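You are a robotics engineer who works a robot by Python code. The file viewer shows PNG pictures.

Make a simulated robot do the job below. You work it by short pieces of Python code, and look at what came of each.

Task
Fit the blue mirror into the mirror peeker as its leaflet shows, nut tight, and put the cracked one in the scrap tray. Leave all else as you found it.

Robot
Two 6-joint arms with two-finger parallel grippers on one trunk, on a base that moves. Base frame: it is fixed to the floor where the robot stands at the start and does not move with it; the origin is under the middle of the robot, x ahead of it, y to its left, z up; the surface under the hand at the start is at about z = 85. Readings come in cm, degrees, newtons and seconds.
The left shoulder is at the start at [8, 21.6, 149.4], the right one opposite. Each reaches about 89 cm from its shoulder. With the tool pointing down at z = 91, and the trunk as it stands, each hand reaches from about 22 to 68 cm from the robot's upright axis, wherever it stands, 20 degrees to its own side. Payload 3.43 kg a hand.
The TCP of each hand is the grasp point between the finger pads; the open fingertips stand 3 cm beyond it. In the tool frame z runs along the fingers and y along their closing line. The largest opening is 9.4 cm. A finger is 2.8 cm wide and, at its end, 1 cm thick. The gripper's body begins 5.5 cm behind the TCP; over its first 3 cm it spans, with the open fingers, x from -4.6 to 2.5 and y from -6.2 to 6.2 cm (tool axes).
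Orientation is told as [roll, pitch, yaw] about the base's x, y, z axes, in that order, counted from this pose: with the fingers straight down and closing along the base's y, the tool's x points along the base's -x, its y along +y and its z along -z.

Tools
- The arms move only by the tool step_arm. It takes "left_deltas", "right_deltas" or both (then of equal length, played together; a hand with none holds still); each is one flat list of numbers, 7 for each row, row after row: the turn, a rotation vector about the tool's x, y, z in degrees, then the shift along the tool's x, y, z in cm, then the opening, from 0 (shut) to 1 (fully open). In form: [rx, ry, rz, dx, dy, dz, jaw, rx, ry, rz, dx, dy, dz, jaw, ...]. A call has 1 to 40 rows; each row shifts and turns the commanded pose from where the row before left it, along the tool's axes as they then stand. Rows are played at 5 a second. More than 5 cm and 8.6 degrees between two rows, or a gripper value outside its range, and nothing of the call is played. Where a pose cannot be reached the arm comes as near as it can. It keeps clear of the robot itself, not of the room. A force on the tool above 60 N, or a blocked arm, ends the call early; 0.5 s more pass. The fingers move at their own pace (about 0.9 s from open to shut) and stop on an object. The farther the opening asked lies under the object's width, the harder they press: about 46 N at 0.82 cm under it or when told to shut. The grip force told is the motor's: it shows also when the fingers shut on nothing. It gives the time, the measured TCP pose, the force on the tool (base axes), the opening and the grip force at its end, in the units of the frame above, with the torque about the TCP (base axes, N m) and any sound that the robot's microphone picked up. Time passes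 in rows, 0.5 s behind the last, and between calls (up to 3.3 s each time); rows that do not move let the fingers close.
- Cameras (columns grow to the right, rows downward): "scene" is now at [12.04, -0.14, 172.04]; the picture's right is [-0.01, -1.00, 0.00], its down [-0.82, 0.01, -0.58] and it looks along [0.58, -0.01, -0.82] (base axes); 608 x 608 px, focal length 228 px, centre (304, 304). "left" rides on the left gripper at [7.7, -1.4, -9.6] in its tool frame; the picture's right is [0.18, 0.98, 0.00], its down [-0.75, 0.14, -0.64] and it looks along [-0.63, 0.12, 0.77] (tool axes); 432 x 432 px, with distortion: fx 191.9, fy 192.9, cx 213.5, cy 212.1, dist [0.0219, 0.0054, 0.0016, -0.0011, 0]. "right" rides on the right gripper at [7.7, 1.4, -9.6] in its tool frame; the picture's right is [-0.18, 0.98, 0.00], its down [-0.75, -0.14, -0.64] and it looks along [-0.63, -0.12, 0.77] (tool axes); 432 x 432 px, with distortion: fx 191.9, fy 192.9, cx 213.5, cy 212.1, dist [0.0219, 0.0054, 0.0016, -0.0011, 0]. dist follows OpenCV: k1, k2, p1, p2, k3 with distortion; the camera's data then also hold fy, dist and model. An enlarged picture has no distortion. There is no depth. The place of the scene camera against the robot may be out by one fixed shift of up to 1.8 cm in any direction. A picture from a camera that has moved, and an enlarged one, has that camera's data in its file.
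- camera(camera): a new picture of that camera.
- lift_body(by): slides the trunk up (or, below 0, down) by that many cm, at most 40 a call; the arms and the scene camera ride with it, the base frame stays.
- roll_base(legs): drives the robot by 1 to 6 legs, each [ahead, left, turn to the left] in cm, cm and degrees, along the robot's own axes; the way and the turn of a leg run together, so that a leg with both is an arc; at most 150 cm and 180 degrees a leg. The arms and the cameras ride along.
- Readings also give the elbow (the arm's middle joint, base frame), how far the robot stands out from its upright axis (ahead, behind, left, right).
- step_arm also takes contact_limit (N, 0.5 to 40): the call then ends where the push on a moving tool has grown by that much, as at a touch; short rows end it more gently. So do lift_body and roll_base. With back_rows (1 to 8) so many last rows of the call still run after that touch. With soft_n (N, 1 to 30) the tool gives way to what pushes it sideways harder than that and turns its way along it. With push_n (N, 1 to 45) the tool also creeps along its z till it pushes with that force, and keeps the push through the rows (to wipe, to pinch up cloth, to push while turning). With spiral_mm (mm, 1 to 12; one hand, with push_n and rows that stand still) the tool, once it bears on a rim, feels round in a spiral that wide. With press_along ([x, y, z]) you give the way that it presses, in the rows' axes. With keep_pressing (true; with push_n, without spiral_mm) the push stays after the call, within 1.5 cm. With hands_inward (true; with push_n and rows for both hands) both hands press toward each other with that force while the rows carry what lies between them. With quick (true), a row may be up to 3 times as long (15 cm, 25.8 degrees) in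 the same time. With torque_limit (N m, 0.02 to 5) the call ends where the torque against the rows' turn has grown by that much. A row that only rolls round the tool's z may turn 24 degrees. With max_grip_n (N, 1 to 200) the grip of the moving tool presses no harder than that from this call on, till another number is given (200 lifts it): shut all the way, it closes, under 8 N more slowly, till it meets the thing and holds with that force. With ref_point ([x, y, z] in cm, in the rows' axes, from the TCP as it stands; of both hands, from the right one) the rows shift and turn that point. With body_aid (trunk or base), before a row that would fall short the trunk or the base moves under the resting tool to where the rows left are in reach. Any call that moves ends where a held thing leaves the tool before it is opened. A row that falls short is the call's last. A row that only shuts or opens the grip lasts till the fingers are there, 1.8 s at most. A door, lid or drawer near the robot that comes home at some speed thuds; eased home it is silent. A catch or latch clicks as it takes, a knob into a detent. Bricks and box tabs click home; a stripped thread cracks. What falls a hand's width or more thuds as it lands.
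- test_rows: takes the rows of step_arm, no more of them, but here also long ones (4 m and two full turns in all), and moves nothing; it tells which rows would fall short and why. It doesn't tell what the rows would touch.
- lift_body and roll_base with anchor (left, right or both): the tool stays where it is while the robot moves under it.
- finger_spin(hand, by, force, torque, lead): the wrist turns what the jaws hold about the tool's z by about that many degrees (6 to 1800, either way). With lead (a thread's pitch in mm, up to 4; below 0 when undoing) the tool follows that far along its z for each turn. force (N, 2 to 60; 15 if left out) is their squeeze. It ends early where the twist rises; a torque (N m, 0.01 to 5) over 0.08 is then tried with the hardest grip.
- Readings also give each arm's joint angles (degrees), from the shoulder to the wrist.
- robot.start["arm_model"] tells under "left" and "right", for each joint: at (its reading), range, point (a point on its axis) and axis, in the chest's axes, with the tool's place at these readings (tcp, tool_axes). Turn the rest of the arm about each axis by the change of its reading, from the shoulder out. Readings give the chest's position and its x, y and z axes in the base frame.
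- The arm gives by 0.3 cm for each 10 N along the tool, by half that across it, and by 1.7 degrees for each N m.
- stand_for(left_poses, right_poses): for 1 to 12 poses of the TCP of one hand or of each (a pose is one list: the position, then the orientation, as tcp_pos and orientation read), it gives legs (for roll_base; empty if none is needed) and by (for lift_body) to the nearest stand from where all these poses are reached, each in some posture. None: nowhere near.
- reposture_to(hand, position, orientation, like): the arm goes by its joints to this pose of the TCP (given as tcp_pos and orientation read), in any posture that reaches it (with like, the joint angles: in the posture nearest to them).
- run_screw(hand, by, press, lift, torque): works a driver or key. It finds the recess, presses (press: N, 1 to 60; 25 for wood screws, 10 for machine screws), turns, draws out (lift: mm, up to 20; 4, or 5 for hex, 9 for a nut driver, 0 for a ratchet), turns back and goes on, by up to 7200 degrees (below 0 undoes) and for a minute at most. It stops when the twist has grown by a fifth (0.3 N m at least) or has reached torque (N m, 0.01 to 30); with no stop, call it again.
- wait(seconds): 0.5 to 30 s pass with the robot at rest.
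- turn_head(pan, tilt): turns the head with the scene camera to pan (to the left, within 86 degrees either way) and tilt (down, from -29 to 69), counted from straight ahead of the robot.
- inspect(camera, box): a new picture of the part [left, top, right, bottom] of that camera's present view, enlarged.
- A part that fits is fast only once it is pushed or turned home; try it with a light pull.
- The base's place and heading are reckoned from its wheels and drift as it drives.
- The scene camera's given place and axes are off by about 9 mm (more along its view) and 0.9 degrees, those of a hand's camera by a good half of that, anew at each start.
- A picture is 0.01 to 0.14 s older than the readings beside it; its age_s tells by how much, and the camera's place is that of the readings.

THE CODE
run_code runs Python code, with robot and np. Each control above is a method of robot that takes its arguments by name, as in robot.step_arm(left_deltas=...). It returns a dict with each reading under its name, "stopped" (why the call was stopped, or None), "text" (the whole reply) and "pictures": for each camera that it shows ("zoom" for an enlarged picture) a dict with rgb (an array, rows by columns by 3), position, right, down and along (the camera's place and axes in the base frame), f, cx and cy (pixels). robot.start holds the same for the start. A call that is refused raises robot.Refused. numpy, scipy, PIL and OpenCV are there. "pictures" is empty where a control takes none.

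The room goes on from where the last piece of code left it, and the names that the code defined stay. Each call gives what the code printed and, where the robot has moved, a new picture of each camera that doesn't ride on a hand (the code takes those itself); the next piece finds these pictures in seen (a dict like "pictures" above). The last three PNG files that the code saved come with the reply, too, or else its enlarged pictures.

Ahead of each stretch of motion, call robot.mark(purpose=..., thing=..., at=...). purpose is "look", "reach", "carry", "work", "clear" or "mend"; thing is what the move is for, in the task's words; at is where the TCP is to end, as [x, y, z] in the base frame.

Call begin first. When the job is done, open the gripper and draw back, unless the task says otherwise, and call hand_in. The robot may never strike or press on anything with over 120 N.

Request:
begin()

```text
The code runs in /workdir/runs/start0.
time_s: 0.0
left_tcp_pos: [61.23, 17.74, 108.78]
left_orientation: [0.1, 0.0, 0.0]
left_wrist_force: [-0.9, -0.2, 0.3]
left_ft_torque: [-0.03, -0.01, 0.01]
left_gripper_width: 9.39
left_finger_force: 0.0
left_joint angles: [-4.0, 32.5, 0.0, 79.8, 0.0, -112.3, 4.0]
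left_elbow: [30.58, 19.91, 120.53]
right_tcp_pos: [54.94, -19.34, 106.59]
right_orientation: [-0.1, -0.1, 0.0]
right_wrist_force: [0.1, 0.0, 0.9]
right_ft_torque: [-0.05, 0.04, 0.0]
right_gripper_width: 9.38
right_finger_force: 0.1
right_joint angles: [-2.8, 21.5, 0.0, 93.8, 0.0, -115.2, 2.8]
right_elbow: [24.69, -21.05, 116.92]
trunk travel left (down, up): [-82.5, 1.5]
robot x, y, heading: [0.05, -0.19, 0.1]
stands out: [65.9, 33.2, 30.4, 30.5]
chest position: [0.13, -0.08, 149.41]
chest axes: [[1.0, 0.0, -0.0003], [0.0, 1.0, 0.0], [0.0003, 0.0, 1.0]]
head pan, tilt: [-0.8, 54.9]
at 0 s; pictures: scene
```

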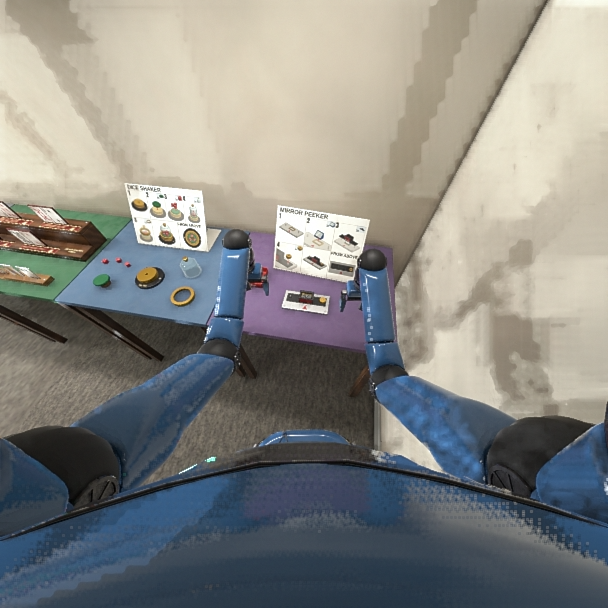

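```python
from PIL import Image
import os
def save(p,name,scale=1):
    im=Image.fromarray(np.asarray(p['rgb']).astype(np.uint8))
    if scale!=1: im=im.resize((int(im.width*scale),int(im.height*scale)),Image.LANCZOS)
    im.save(name)
r=robot.inspect(camera='scene',box=[270,195,372,297]); Z1=r['pictures']['zoom']; save(Z1,'z1.png',1.5); print(r['text'])
r=robot.inspect(camera='scene',box=[258,250,360,352]); Z2=r['pictures']['zoom']; save(Z2,'z2.png',1.5)
r=robot.inspect(camera='scene',box=[215,180,415,380]); Z3=r['pictures']['zoom']; save(Z3,'z3.png',1.5)
print({k:v for k,v in Z1.items() if k!='rgb'}, Z1['rgb'].shape)
print(robot.start.keys()); print(robot.start['arm_model'])
```

```text
5.96 times; it has an f, cx and cy of its own
{'position': array([ 1.2040e+01, -1.4000e-01,  1.7204e+02]), 'right': array([-0.0147, -0.9999,  0.    ]), 'down': array([-0.8178,  0.012 , -0.5754]), 'along': array([ 0.5753, -0.0085, -0.8179]), 'f': 1357.5, 'cx': 202.7, 'cy': 649.7, 'age_s': 0.032} (608, 608, 3)
dict_keys(['stopped', 'text', 'time_s', 'left_tcp_pos', 'left_orientation', 'left_wrist_force', 'left_ft_torque', 'left_gripper_width', 'left_finger_force', 'left_joint angles', 'left_elbow', 'right_tcp_pos', 'right_orientation', 'right_wrist_force', 'right_ft_torque', 'right_gripper_width', 'right_finger_force', 'right_joint angles', 'right_elbow', 'trunk travel left (down, up)', 'robot x, y, heading', 'stands out', 'chest position', 'chest axes', 'head pan, tilt', 'pictures', 'arm_model'])
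{'left': {'at': [-3.98, 32.47, 0.0, 79.8, 0.0, -112.27, 3.98], 'range': [[-107.0, 107.0], [-66.0, 124.0], [0.0, 0.0], [2.0, 147.0], [-164.0, 164.0], [-115.0, 115.0], [-172.0, 172.0]], 'point': [[7.96, 21.56, 10.21], [7.96, 21.56, 0.02], [13.78, 21.16, -9.15], [30.49, 20.0, -28.56], [41.27, 19.25, -28.13], [61.2, 17.86, -19.95], [61.21, 17.86, -26.95]], 'axis': [[-0.0003, 0.0, 1.0], [-0.0694, -0.9976, 0.0], [0.0, 0.0, 0.0], [-0.0694, -0.9976, 0.0], [-0.9231, 0.0642, -0.3792], [-0.0694, -0.9976, -0.0001], [-0.0003, 0.0, 1.0]], 'slides': [False, False, False, False, False, False, False], 'tcp': [61.21, 17.86, -40.45], 'tool_axes': [[-1.0, 0.0, -0.0003], [0.0, 1.0, 0.0], [0.0003, 0.0, -1.0]]}, 'right': {'at': [-2.77, 21.54, 0.0, 93.76, 0.0, -115.16, 2.77], 'range': [[-107.0, 107.0], [-66.0, 124.0], [0.0, 0.0], [2.0, 147.0], [-164.0, 164.0], [-115.0, 115.0], [-172.0, 172.0]], 'point': [[7.96, -21.56, 10.21], [7.96, -21.56, 0.02], [11.95, -21.37, -10.09], [24.7, -20.75, -32.33], [35.45, -20.23, -31.33], [54.95, -19.29, -22.09], [54.97, -19.29, -29.09]], 'axis': [[0.0003, 0.0, -1.0], [0.0483, -0.9988, 0.0], [0.0, 0.0, 0.0], [0.0483, -0.9988, 0.0], [0.9029, 0.0437, 0.4276], [0.0483, -0.9988, 0.0001], [0.0026, 0.0001, -1.0]], 'slides': [False, False, False, False, False, False, False], 'tcp': [55.01, -19.29, -42.59], 'tool_axes': [[-1.0, 0.0, -0.0026], [0.0, 1.0, 0.0001], [0.0026, 0.0001, -1.0]]}}
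at 0 s; pictures: z1.png, z2.png, z3.png
```

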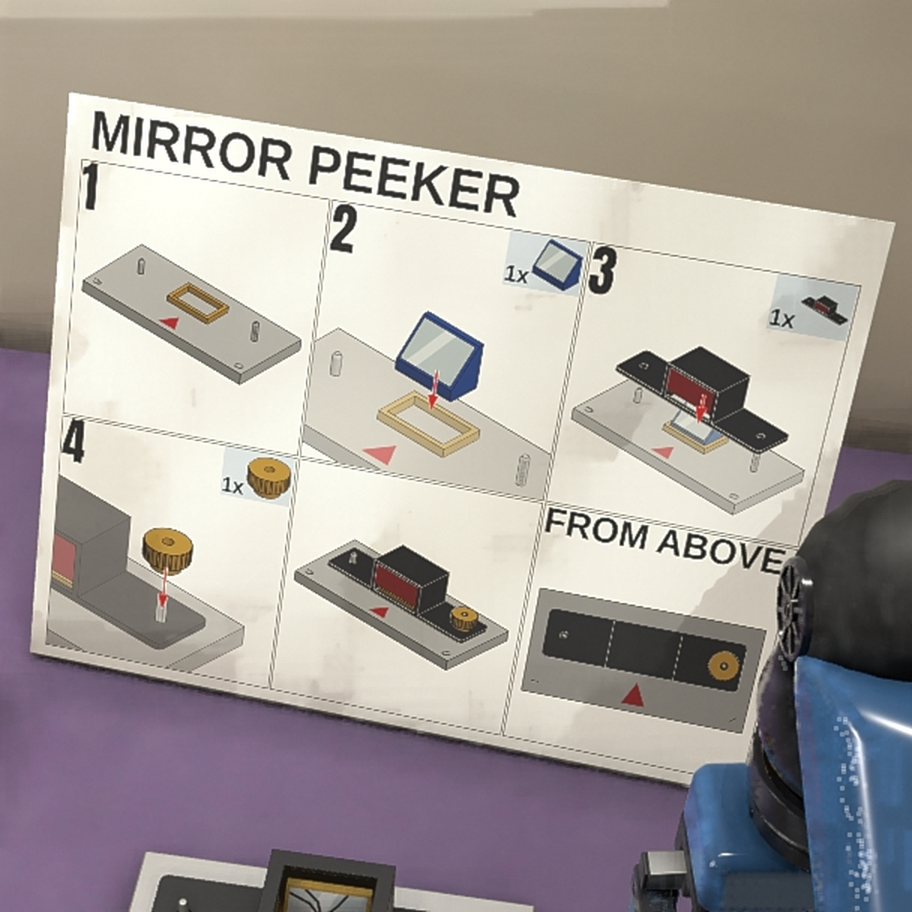

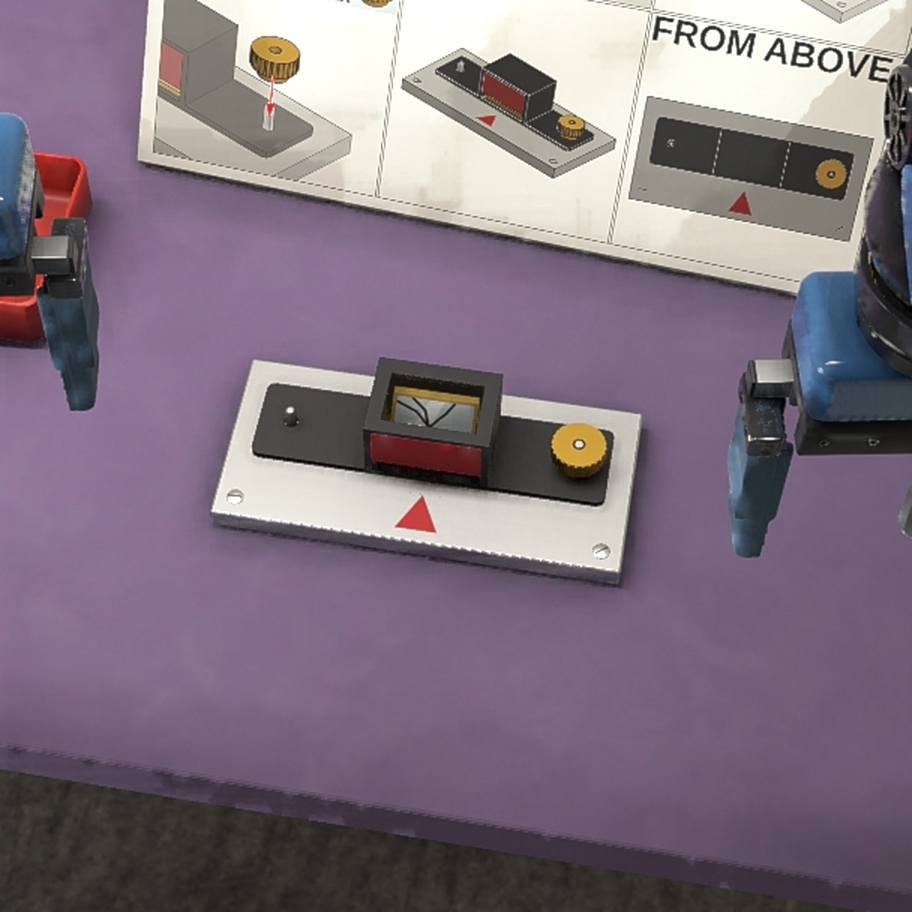

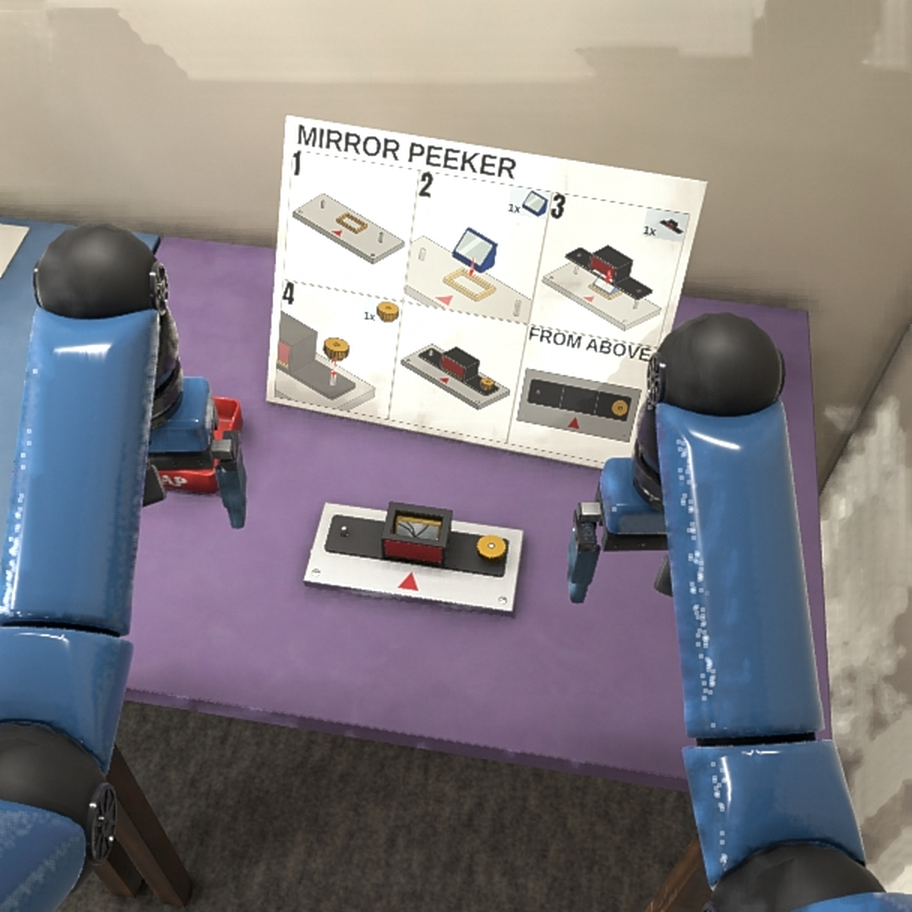

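```python
L0=robot.camera(camera='left')['pictures']['left']; save(L0,'l.png',2)
R0=robot.camera(camera='right')['pictures']['right']; save(R0,'r.png',2)
print({k:v for k,v in L0.items() if k!='rgb'})
print({k:v for k,v in R0.items() if k!='rgb'})
r=robot.inspect(camera='scene',box=[280,275,335,330]); Z4=r['pictures']['zoom']; save(Z4,'z4.png',1.5)
```

```text
{'position': array([ 53.46,  16.59, 118.55]), 'right': array([-1.843e-01,  9.829e-01,  2.000e-04]), 'down': array([0.7542, 0.1413, 0.6414]), 'along': array([ 0.6303,  0.1184, -0.7673]), 'f': 191.9, 'cx': 213.5, 'cy': 212.1, 'fy': 192.9, 'dist': array([ 0.0219,  0.0054,  0.0016, -0.0011,  0.    ]), 'model': 'radial', 'age_s': 0.015}
{'position': array([ 47.37, -17.83, 116.31]), 'right': array([ 0.1833,  0.9831, -0.001 ]), 'down': array([ 0.7532, -0.1397,  0.6428]), 'along': array([ 0.6317, -0.1186, -0.766 ]), 'f': 191.9, 'cx': 213.5, 'cy': 212.1, 'fy': 192.9, 'dist': array([ 0.0219,  0.0054,  0.0016, -0.0011,  0.    ]), 'model': 'radial', 'age_s': 0.047}
at 0 s; pictures: l.png, r.png, z4.png
```

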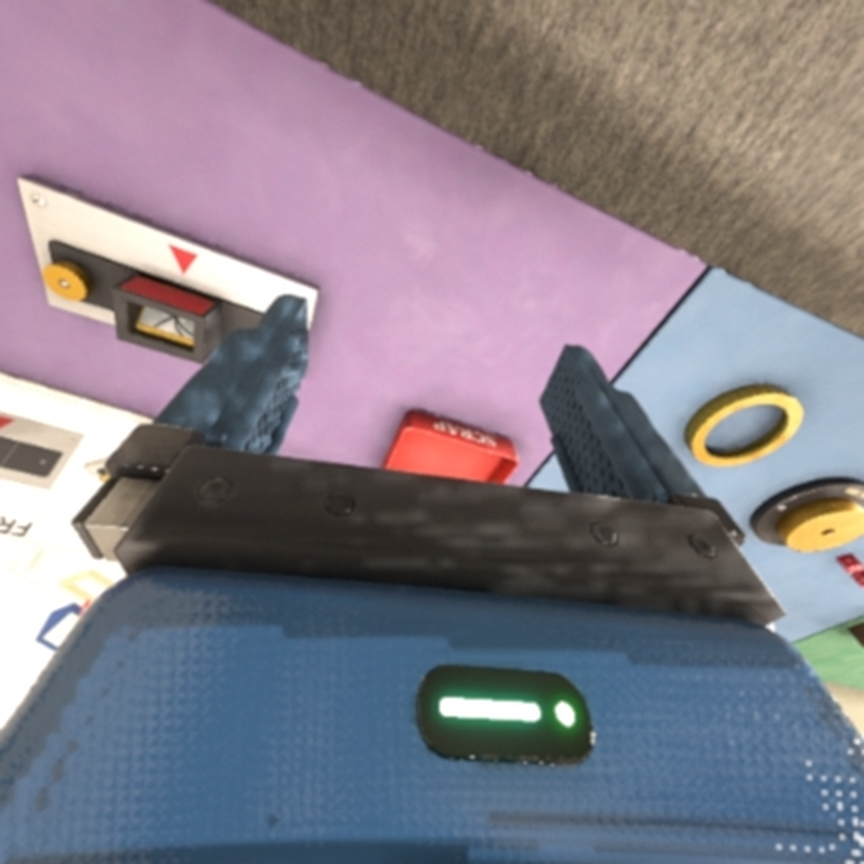

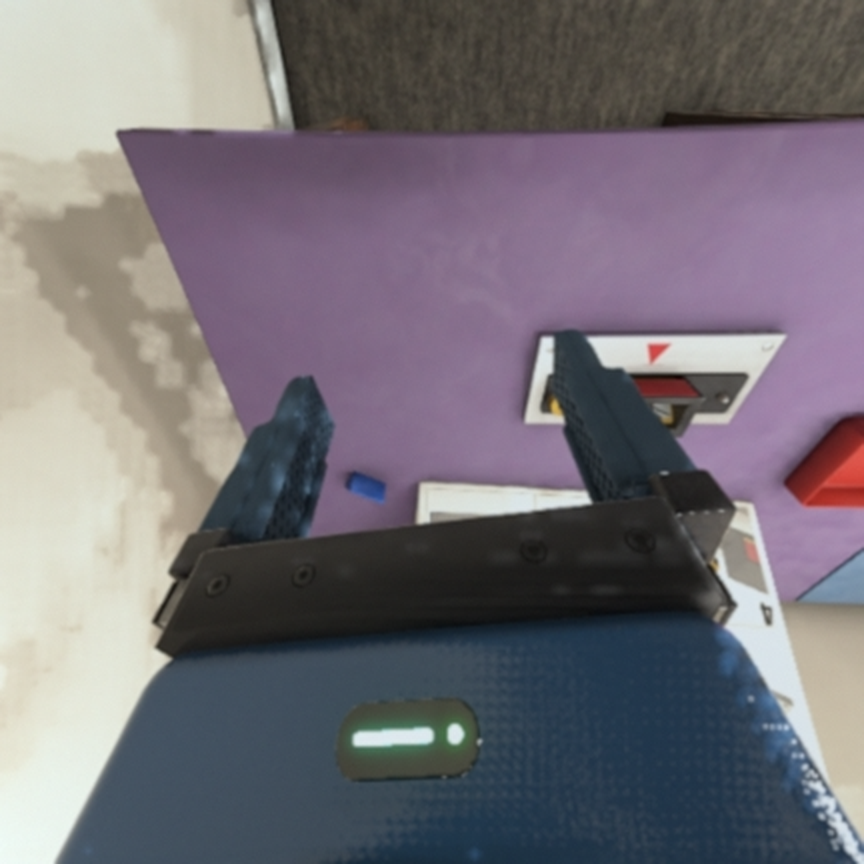

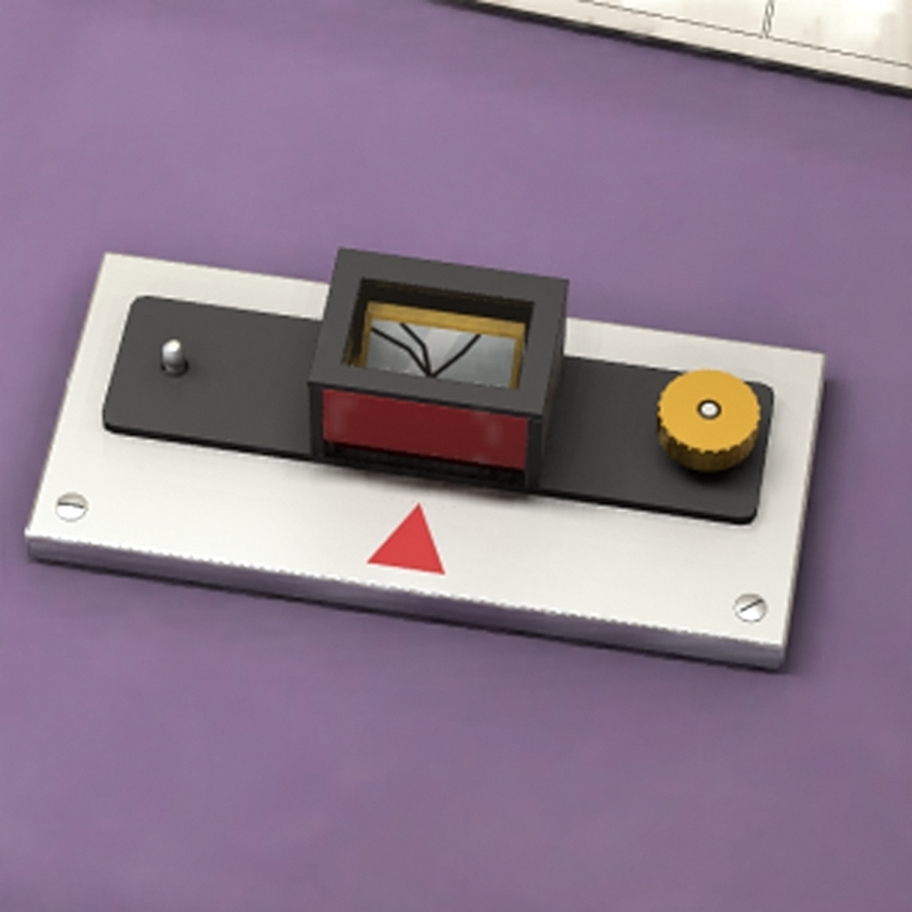

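```python
r=robot.inspect(camera='right',box=[158,218,208,268]); Z5=r['pictures']['zoom']; save(Z5,'z5.png',2); print(r['text'], Z5['rgb'].shape)
r=robot.inspect(camera='scene',box=[297,212,367,262]); Z6=r['pictures']['zoom']; save(Z6,'z6.png',2); print(r['text'])
r=robot.inspect(camera='left',box=[0,80,165,200]); Z7=r['pictures']['zoom']; save(Z7,'z7.png',2); print(r['text'])
```

```text
8.65 times; it has an f, cx and cy of its own (432, 432, 3)
8.69 times; it has an f, cx and cy of its own
2.73 times; it has an f, cx and cy of its own
at 0 s; pictures: z5.png, z6.png, z7.png
```

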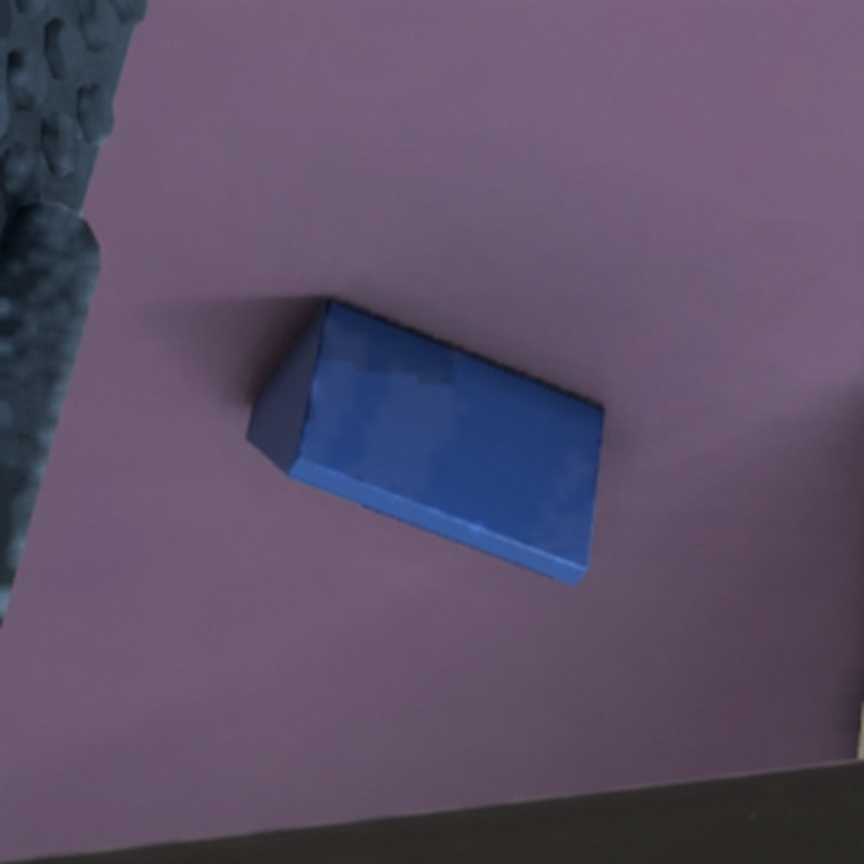

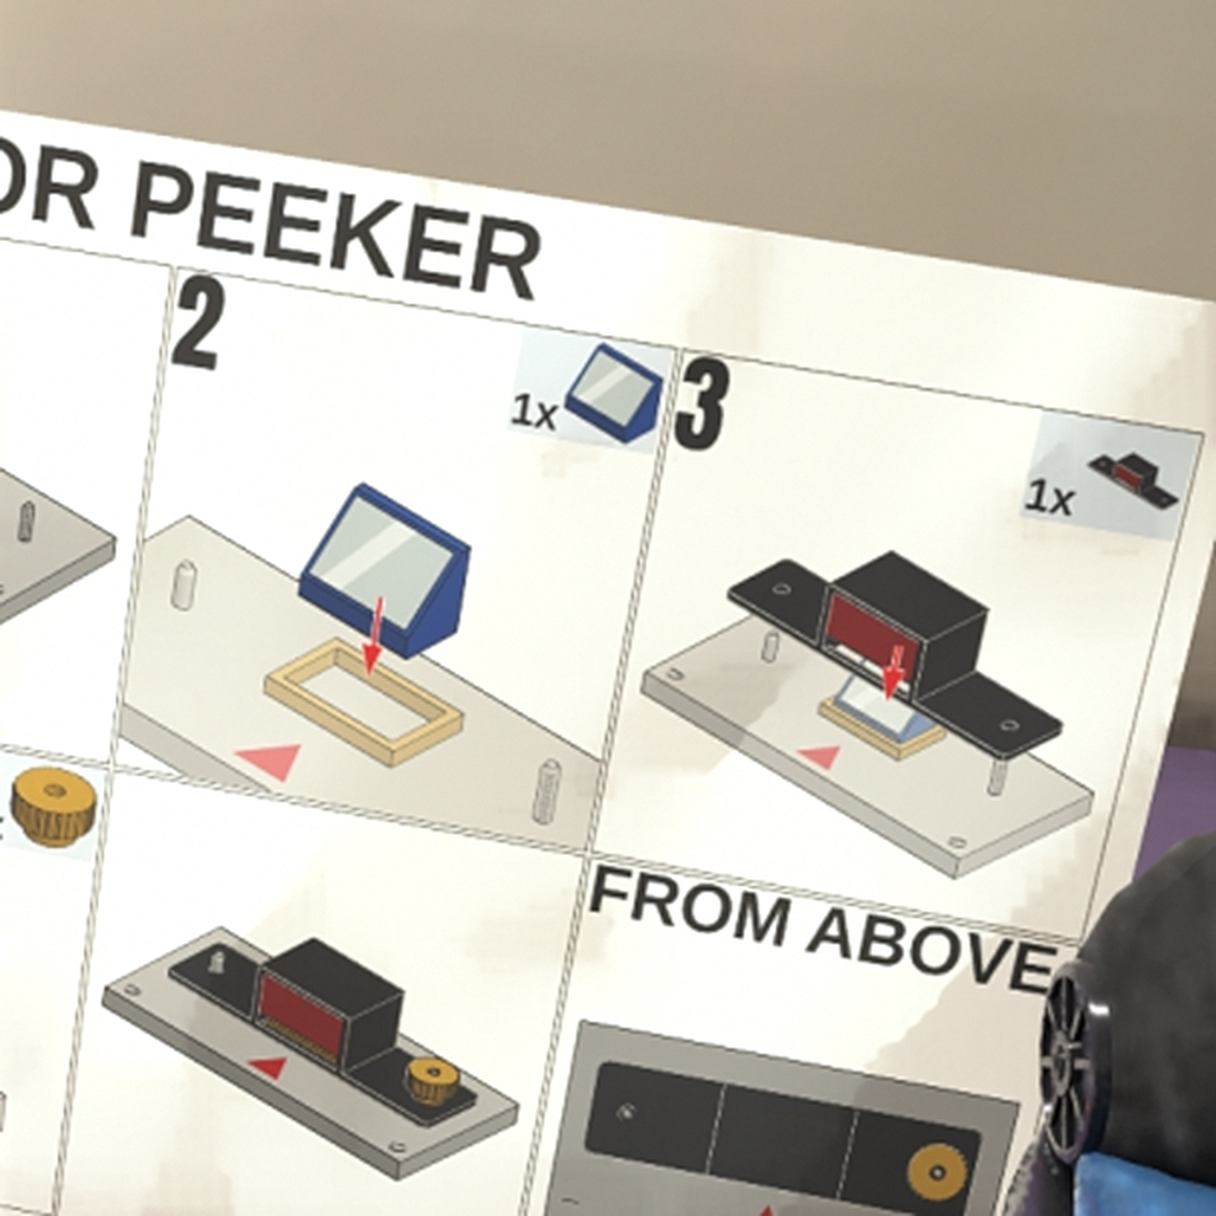

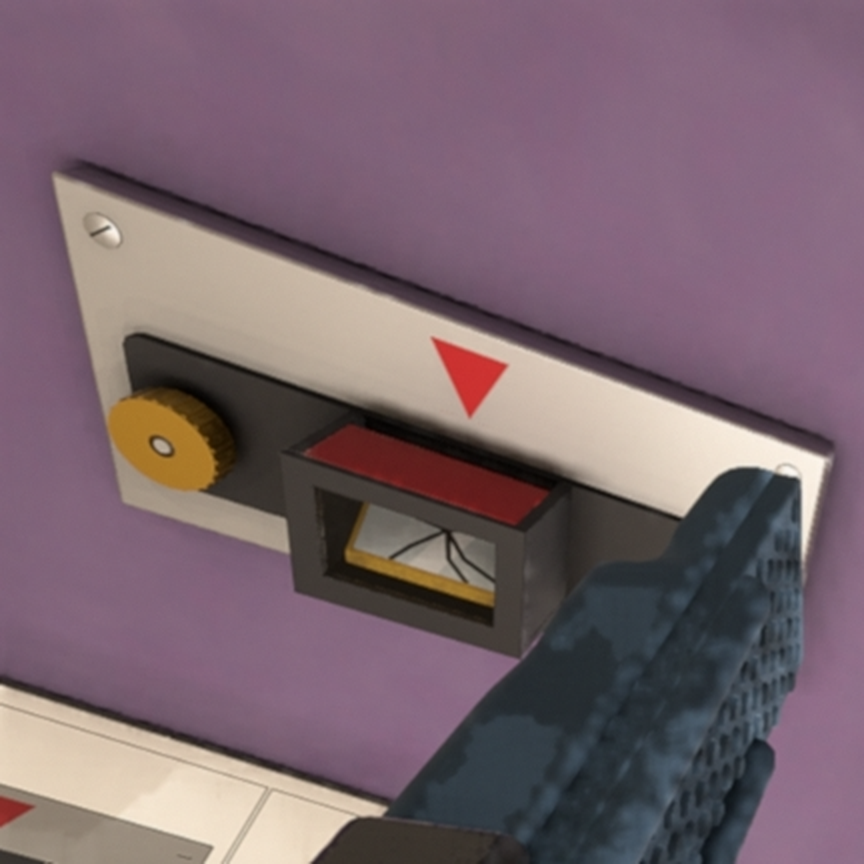

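```python
import cv2
from scipy.spatial.transform import Rotation as Rot
np.set_printoptions(precision=2,suppress=True)
def ray(p,u,v,s=1):
    u=(u+0.5)/s-0.5 if s!=1 else u; v=(v+0.5)/s-0.5 if s!=1 else v
    if 'dist' in p and p['dist'] is not None:
        K=np.array([[p['f'],0,p['cx']],[0,p.get('fy',p['f']),p['cy']],[0,0,1.]])
        x,y=cv2.undistortPoints(np.array([[[u,v]]],float),K,np.array(p['dist'],float))[0,0]
    else:
        x=(u-p['cx'])/p['f']; y=(v-p['cy'])/p.get('fy',p['f'])
    d=np.array(p['along'])+x*np.array(p['right'])+y*np.array(p['down'])
    return np.array(p['position'],float), d/np.linalg.norm(d)
def onz(p,u,v,z,s=1):
    o,d=ray(p,u,v,s); return o+d*(z-o[2])/d[2]
def tri(*rs):
    A=np.zeros((3,3));b=np.zeros(3)
    for o,d in rs:
        M=np.eye(3)-np.outer(d,d);A+=M;b+=M@o
    x=np.linalg.solve(A,b)
    return x,[round(float(np.linalg.norm((np.eye(3)-np.outer(d,d))@(x-o))),2) for o,d in rs]
def proj(p,X,s=1):
    q=np.array(X,float)-np.array(p['position']); z=q@p['along']
    x=q@p['right']/z;y=q@p['down']/z
    if 'dist' in p and p['dist'] is not None:
        k1,k2,p1,p2,k3=p['dist'];r2=x*x+y*y;c=1+k1*r2+k2*r2*r2
        x,y=x*c+2*p1*x*y+p2*(r2+2*x*x), y*c+p1*(r2+2*y*y)+2*p2*x*y
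    return np.array([(p['cx']+p['f']*x+.5)*s-.5,(p['cy']+p.get('fy',p['f'])*y+.5)*s-.5])
print({k:v for k,v in Z7.items() if k!='rgb'})
pairs={'screwR':((749,607),(103,230)),'nut top':((709,409),(162,446)),'tri tip':((419,503),(470,418)),'tri L':((367,563),(508,365)),'tri R':((445,574),(431,337)),
'plate FR':((783,647),(52,175)),'plate BR':((825,353),(123,501)),'plate FL':((25,532),(832,454)),'hood FR':((543,415),(281,453)),'hood BR':((568,281),(295,591)),'hood BL':((339,247),(521,658)),'hood FL':((307,381),(527,531))}
for k,(a,b) in pairs.items():
    print(k,*tri(ray(Z4,*a,1.5),ray(Z7,*b,2)))
r=robot.inspect(camera='right',box=[255,130,405,250]); Z8=r['pictures']['zoom']; save(Z8,'z8.png',2); print(r['text'])
r=robot.inspect(camera='left',box=[180,180,280,260]); Z9=r['pictures']['zoom']; save(Z9,'z9.png',2); print(r['text'])
r=robot.inspect(camera='scene',box=[228,245,288,305]); Z10=r['pictures']['zoom']; save(Z10,'z10.png',1.5); print(r['text'])
```

```text
{'position': array([ 53.46,  16.59, 118.55]), 'right': array([-0.18,  0.98,  0.  ]), 'down': array([0.75, 0.14, 0.64]), 'along': array([ 0.63,  0.12, -0.77]), 'f': 524.0, 'cx': 562.6, 'cy': 409.8, 'age_s': 0.015}
screwR [65.4  -9.69 87.76] [1.5, 1.5]
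nut top [70.71 -9.06 89.26] [1.51, 1.51]
tri tip [68.75 -1.02 87.94] [1.5, 1.5]
tri L [66.77  0.47 88.2 ] [1.44, 1.44]
tri R [66.48 -1.61 88.01] [1.46, 1.46]
plate FR [ 64.24 -10.51  87.67] [1.46, 1.46]
plate BR [ 74.04 -12.71  87.17] [1.56, 1.56]
plate FL [66.83  9.65 89.95] [1.48, 1.48]
hood FR [69.32 -4.45 91.05] [1.48, 1.48]
hood BR [73.96 -5.48 90.75] [1.49, 1.49]
hood BL [75.33  0.7  90.57] [1.52, 1.52]
hood FL [70.37  1.8  91.23] [1.51, 1.51]
2.96 times; it has an f, cx and cy of its own
4.33 times; it has an f, cx and cy of its own
10.13 times; it has an f, cx and cy of its own
at 0 s; pictures: z8.png, z9.png, z10.png
```

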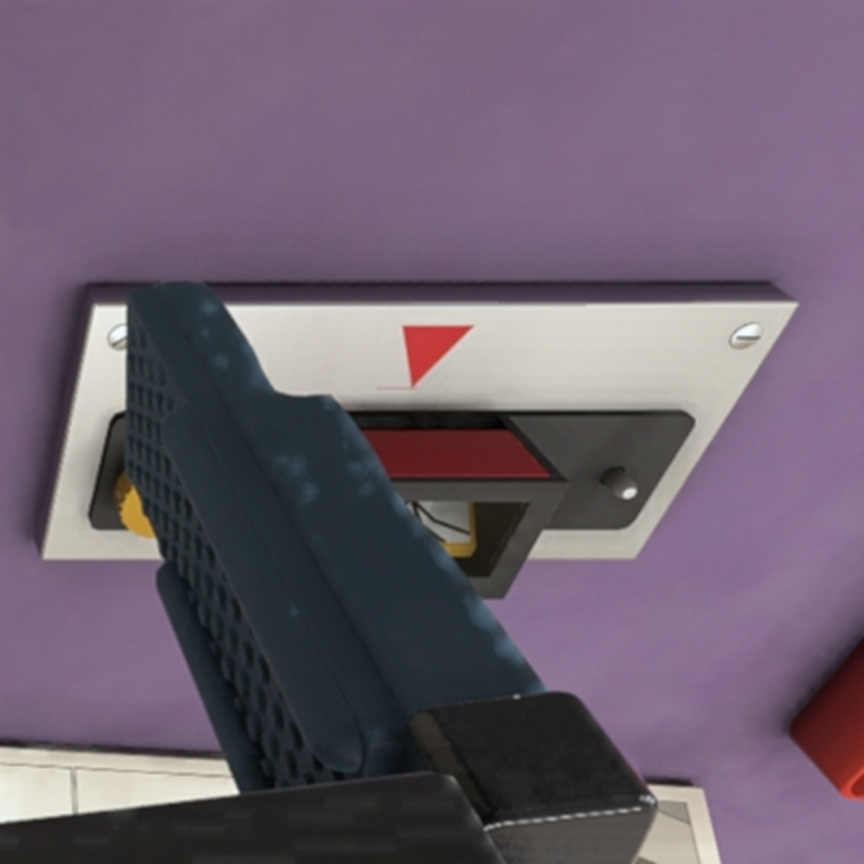

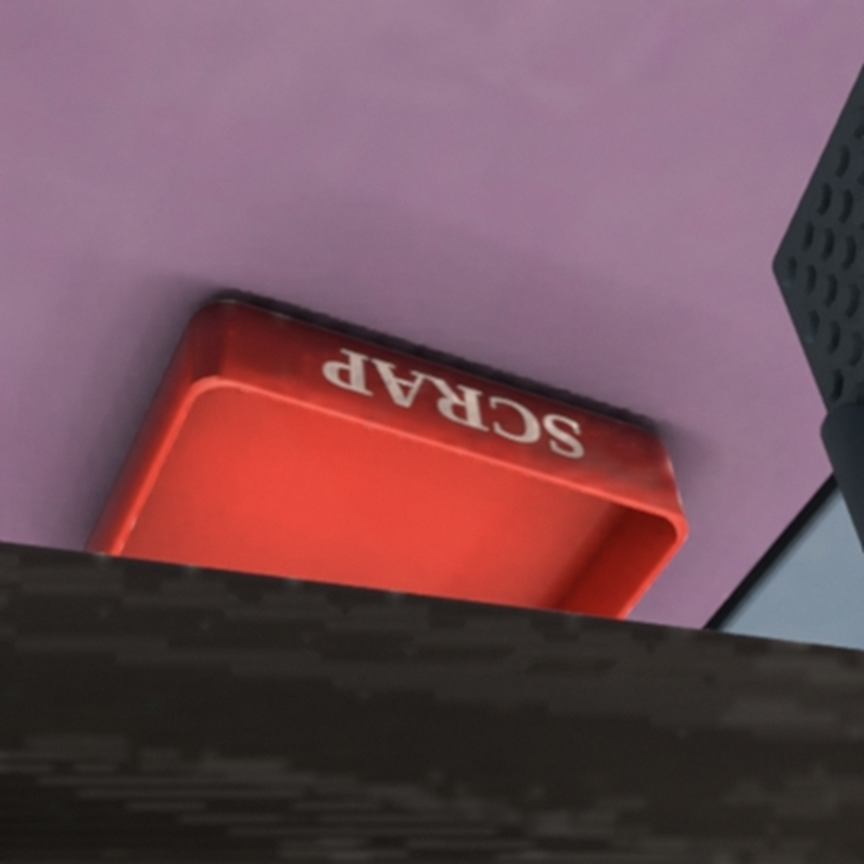

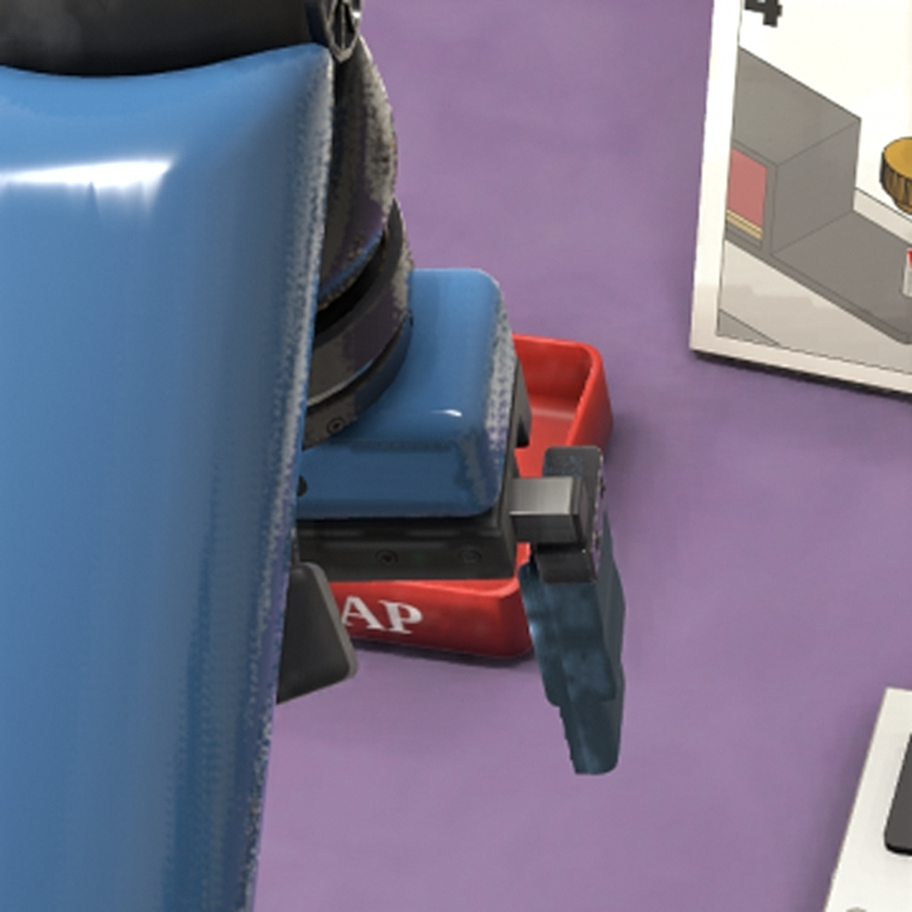

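```python
pr={'tri tip':((470,418),(413,386)),'tri L':((508,365),(474,325)),'tri R':((431,337),(403,326)),'plate FR':((52,175),(93,304)),'plate BR':((123,501),(42,559)),'plate FL':((832,454),(799,303)),'hood BL':((521,658),(505,597)),'hood FL':((527,531),(568,481))}
for k,(a,b) in pr.items():
    print(k,*tri(ray(Z7,*a,2),ray(Z8,*b,2)))
for k,uv in {'screwR':(749,607),'screwL':(71,506),'tri tip':(419,503),'FR':(783,647),'BR':(825,353),'FL':(25,532),'BL':(105,253)}.items(): print(k,onz(Z4,*uv,86.2,1.5))
print('blue',[onz(Z5,*uv,85,2) for uv in [(329,298),(604,408),(247,437)]])
print('leaflet',[onz(Z3,*uv,85,1.5) for uv in [(267,403),(603,468)]], onz(R0,420,483,85,2),onz(R0,750,503,85,2))
print('tray',[onz(Z9,*uv,85,2) for uv in [(205,295),(665,425)]])
print('table R0',[onz(R0,*uv,85,2) for uv in [(118,131),(500,133),(860,120),(245,435)]])
```

```text
tri tip [68.59 -1.32 85.97] [0.44, 0.44]
tri L [66.76  0.1  85.92] [0.45, 0.45]
tri R [66.36 -1.97 85.96] [0.47, 0.47]
plate FR [ 63.88 -10.96  86.07] [0.5, 0.5]
plate BR [ 73.25 -12.71  86.28] [0.4, 0.4]
plate FL [67.92  9.57 85.55] [0.51, 0.51]
hood BL [74.46  0.77 89.76] [0.33, 0.33]
hood FL [70.1   1.61 89.62] [0.43, 0.43]
screwR [ 68.1 -10.5  86.2]
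screwL [71.71  8.03 86.2 ]
tri tip [71.67 -1.6  86.2 ]
FR [ 66.8  -11.32  86.2 ]
BR [ 76.7  -13.25  86.2 ]
FL [70.86  9.27 86.2 ]
BL [80.64  7.36 86.2 ]
blue [array([ 78.57, -32.44,  85.  ]), array([ 81.44, -29.3 ,  85.  ]), array([ 81.11, -34.46,  85.  ])]
leaflet [array([96.41, 14.64, 85.  ]), array([ 86.06, -22.84,  85.  ])] [ 82.09 -25.26  85.  ] [93.04 14.8  85.  ]
tray [array([79.15, 19.22, 85.  ]), array([81.24, 32.17, 85.  ])]
table R0 [array([ 45.64, -37.58,  85.  ]), array([ 49.95, -13.56,  85.  ]), array([53.87,  8.28, 85.  ]), array([ 70.99, -42.36,  85.  ])]
at 0 s; pictures: none, as the robot has not moved
```

```python
S0=robot.start['pictures']['scene']
th=np.radians(-11);U=np.array([np.cos(th),np.sin(th),0]);V=np.array([-np.sin(th),np.cos(th),0])
def uv(X): return np.array([X@U,X@V,X[2]])
for k,p in {'legFR':(355,394),'legFL':(254,376),'wall1':(375,400),'wall2':(376,445)}.items():
    X=onz(S0,*p,0);print(k,X,uv(X))
for p in [(248,2),(278,126)]:
    X=onz(R0,*p,8,2);print('skirt',X,uv(X))
for p in [(272,2),(296,126)]:
    X=onz(R0,*p,0,2);print('skirt floor',X,uv(X))
for p in [(808,310),(160,235),(130,690),(680,775)]:
    X=onz(Z3,*p,85,1.5);print('table',X,uv(X))
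BL=onz(Z3,267,403,85,1.5);BR=onz(Z3,603,468,85,1.5)
e=(BR-BL)/np.linalg.norm(BR-BL)
o,d=ray(Z3,286,116,1.5); t=((BL-o)@e)/(d@e); TL=o+t*d; print('leaflet TL',TL,uv(TL),'BL',uv(BL),'BR',uv(BR))
o,d=ray(Z3,707,182,1.5); t=(TL[2]-o[2])/d[2]; TR=o+t*d; print('TR',TR,uv(TR))
print(robot.stand_for(left_poses=[[85,24,90,0,0,-11],[72,-1,89,0,0,-11],[72,-1,98,0,0,-11]],right_poses=[[80,-31.5,88,0,0,137],[72,-1,89,0,0,-11],[72,-1,98,0,0,-11],[70,-9,89,0,0,-11]]))
r=robot.inspect(camera='scene',box=[200,290,460,550]); save(r['pictures']['zoom'],'z.png',1.5)
r=robot.inspect(camera='right',box=[150,195,250,295]); Z11=r['pictures']['zoom']; save(Z11,'z11.png',2)
```

```text
legFR [ 52.98 -37.62   0.  ] [ 59.19 -26.82   0.  ]
legFL [67.09 36.83  0.  ] [58.83 48.95  0.  ]
wall1 [ 48.69 -51.28   0.  ] [ 57.58 -41.04   0.  ]
wall2 [ 21.45 -46.62   0.  ] [ 29.95 -41.67   0.  ]
skirt [ 28.74 -48.75   8.  ] [ 37.51 -42.37   8.  ]
skirt [ 46.29 -51.28   8.  ] [ 55.23 -41.51   8.  ]
skirt floor [ 28.15 -46.28   0.  ] [ 36.47 -40.06   0.  ]
skirt floor [ 46.94 -49.57   0.  ] [ 55.53 -39.7    0.  ]
table [111.29 -51.42  85.  ] [119.05 -29.24  85.  ]
table [127.14  30.68  85.  ] [118.95  54.37  85.  ]
table [59.29 25.27 85.  ] [53.38 36.11 85.  ]
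table [ 49.94 -25.28  85.  ] [ 53.85 -15.29  85.  ]
leaflet TL [110.78  10.68 111.74] [106.71  31.62 111.74] BL [91.85 32.77 85.  ] BR [88.84 -6.   85.  ]
TR [ 99.04 -30.29 111.74] [103.   -10.84 111.74]
{'stopped': None, 'text': 'legs: [[37.5, 0.0, 0.0]]\nby: 0.0', 'legs': [[37.5, 0.0, 0.0]], 'by': 0.0, 'pictures': {}}
at 0 s; pictures: scene, z.png, z11.png
```

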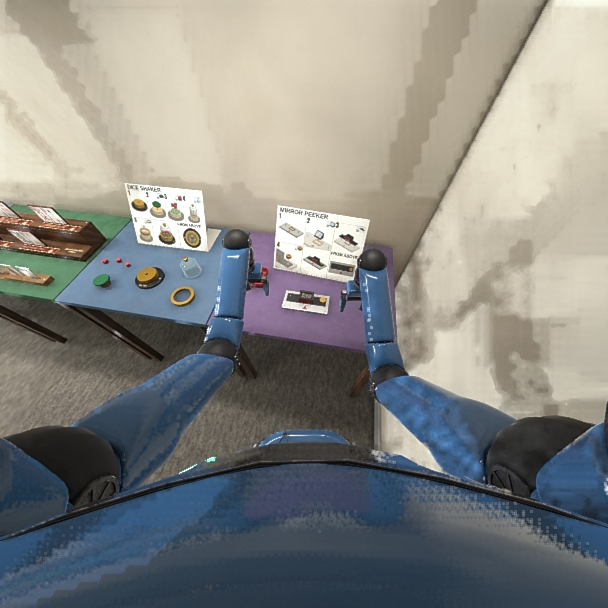

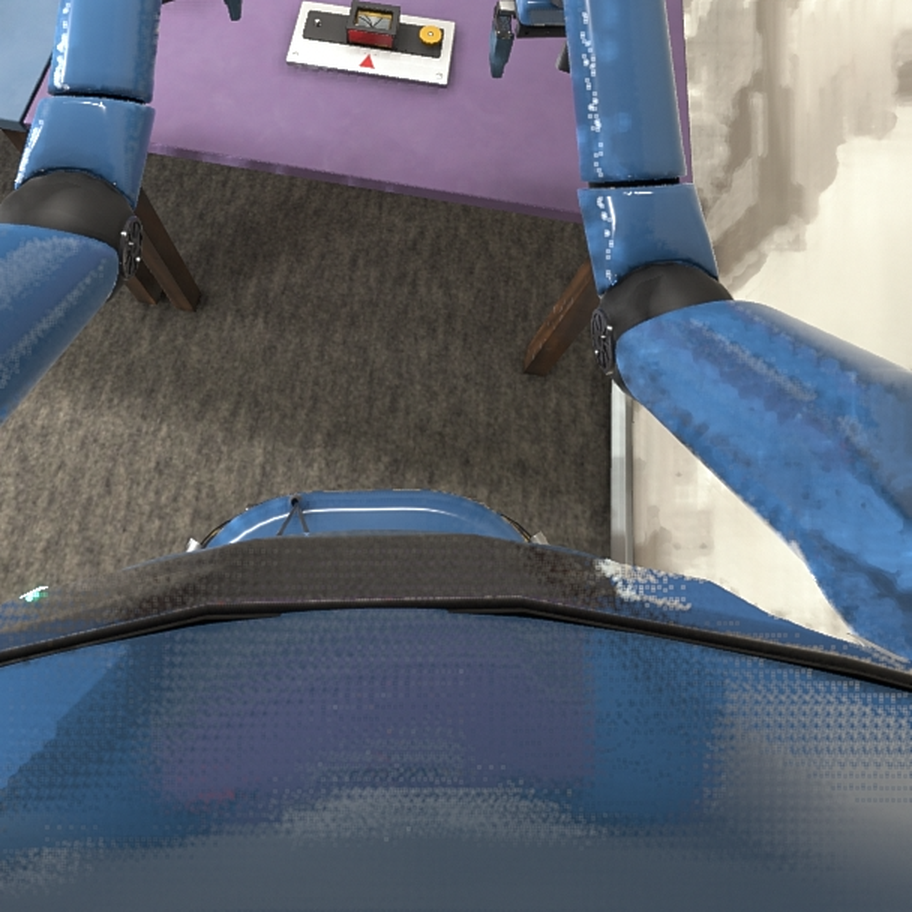

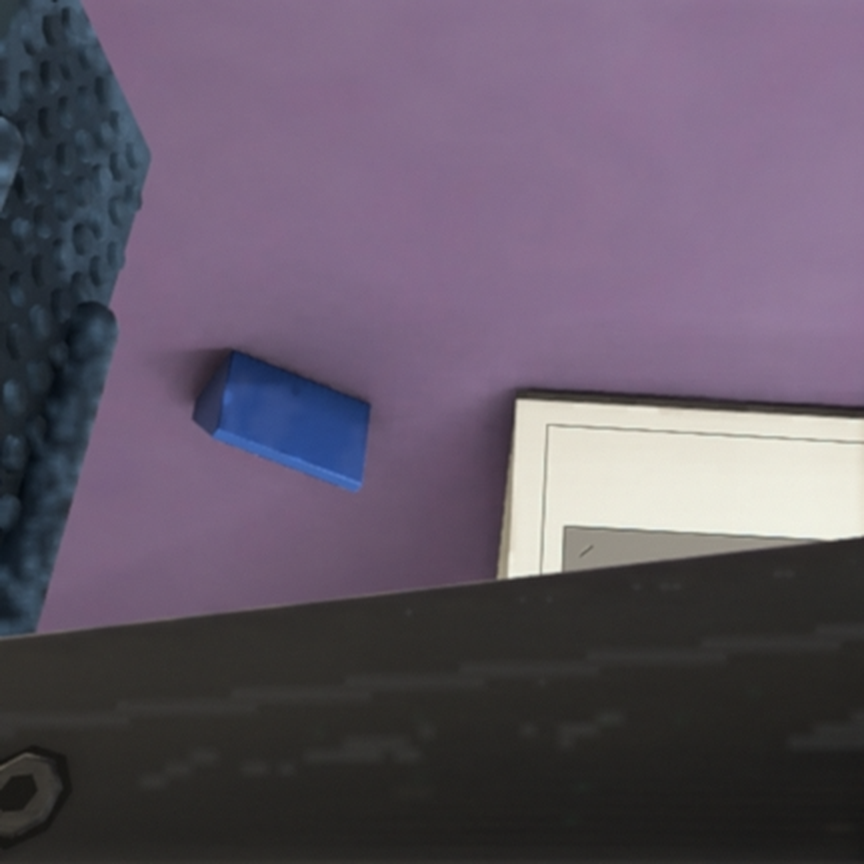

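```python
def st(r):
    for h in ('left','right'):
        print(h,np.array(r[h+'_tcp_pos']),np.array(r[h+'_orientation']),'F',np.array(r[h+'_wrist_force']),'T',np.array(r[h+'_ft_torque']),'w',r[h+'_gripper_width'],'g',r[h+'_finger_force'],'J',r[h+'_joint angles'])
    print('stopped',r['stopped'],'t',r['time_s'],'base',r['robot x, y, heading'],'chest',r['chest position'])
robot.mark(purpose='reach',thing='nut of the mirror peeker',at=[77,-19.3,98.6])
r=robot.roll_base(legs=[[22,0,0]]); st(r); print(r['text'])
A_r=r
AL=robot.camera(camera='left')['pictures']['left']; save(AL,'l.png',2)
AR=robot.camera(camera='right')['pictures']['right']; save(AR,'r.png',2)
```

```text
left [ 83.45  18.03 108.91] [0.1 0.  0. ] F [-0.3  0.2  0.6] T [-0.01 -0.03  0.01] w 9.39 g 0.1 J [-4.0, 32.5, 0.0, 79.8, 0.0, -112.3, 4.0]
right [ 77.3  -19.34 106.7 ] [-0.1 -0.1  0. ] F [-0.1 -0.3  0. ] T [-0.04 -0.04  0.01] w 9.38 g 0.1 J [-2.8, 21.5, 0.0, 93.7, 0.0, -115.2, 2.8]
stopped None t 3.0 base [22.54, 0.03, -0.1] chest [22.17, 0.03, 149.28]
time_s: 3.0
left_tcp_pos: [83.45, 18.03, 108.91]
left_orientation: [0.1, 0.0, 0.0]
left_wrist_force: [-0.3, 0.2, 0.6]
left_ft_torque: [-0.01, -0.03, 0.01]
left_gripper_width: 9.39
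left_finger_force: 0.1
left_joint angles: [-4.0, 32.5, 0.0, 79.8, 0.0, -112.3, 4.0]
left_elbow: [52.73, 20.33, 120.6]
right_tcp_pos: [77.3, -19.34, 106.7]
right_orientation: [-0.1, -0.1, 0.0]
right_wrist_force: [-0.1, -0.3, 0.0]
right_ft_torque: [-0.04, -0.04, 0.01]
right_gripper_width: 9.38
right_finger_force: 0.1
right_joint angles: [-2.8, 21.5, 0.0, 93.7, 0.0, -115.2, 2.8]
right_elbow: [46.74, -20.46, 116.98]
trunk travel left (down, up): [-82.5, 1.5]
robot x, y, heading: [22.54, 0.03, -0.1]
stands out: [65.8, 36.9, 30.5, 30.5]
chest position: [22.17, 0.03, 149.28]
chest axes: [[1.0, 0.0004, 0.0006], [-0.0004, 1.0, 0.0], [-0.0006, 0.0, 1.0]]
head pan, tilt: [-0.8, 54.9]
at 3 s; pictures: scene, l.png, r.png
```

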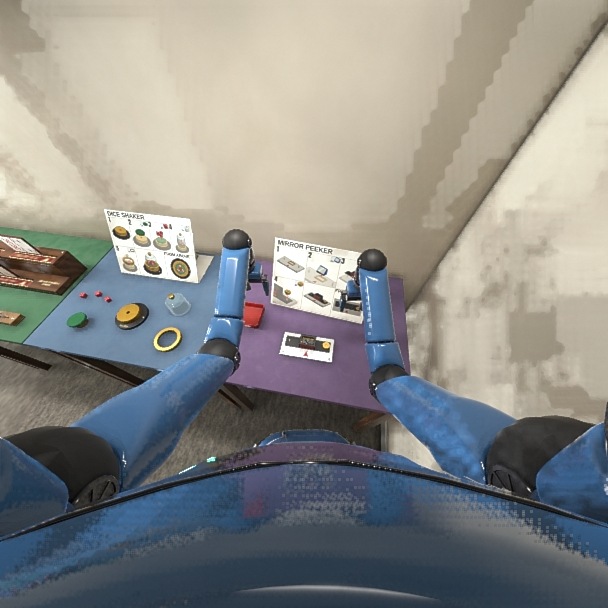

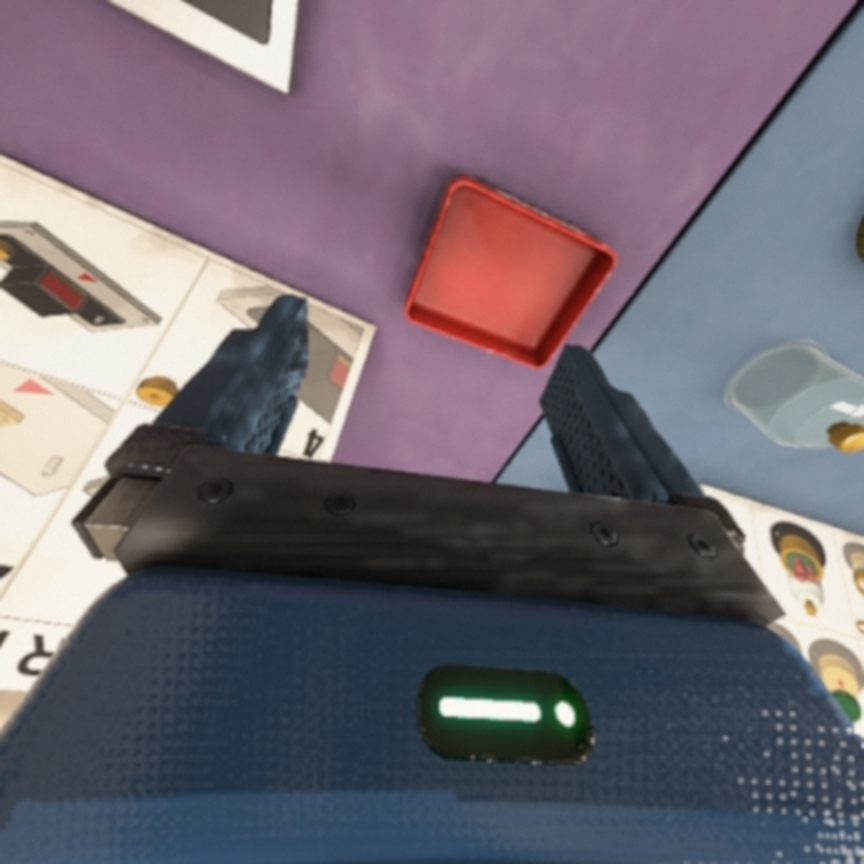

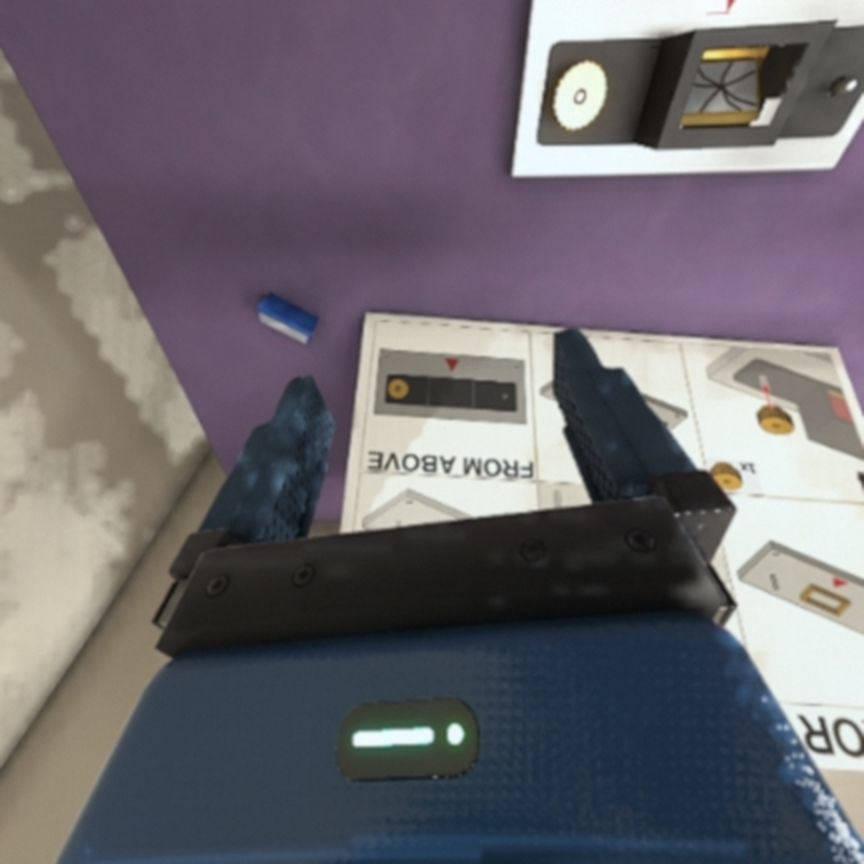

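```python
def zoom(cam,box,name=None,s=2):
    p=robot.inspect(camera=cam,box=[int(b) for b in box])['pictures']['zoom']
    if name: save(p,name,s)
    return p
A1=zoom('right',[245,0,432,187],'a1.png')
A2=zoom('right',[115,125,195,205],'a2.png')
A3=zoom('scene',[272,310,342,380],'a3.png',1.5)
A4=zoom('left',[190,70,320,200])
```

```text
at 3 s; pictures: a1.png, a2.png, a3.png
```

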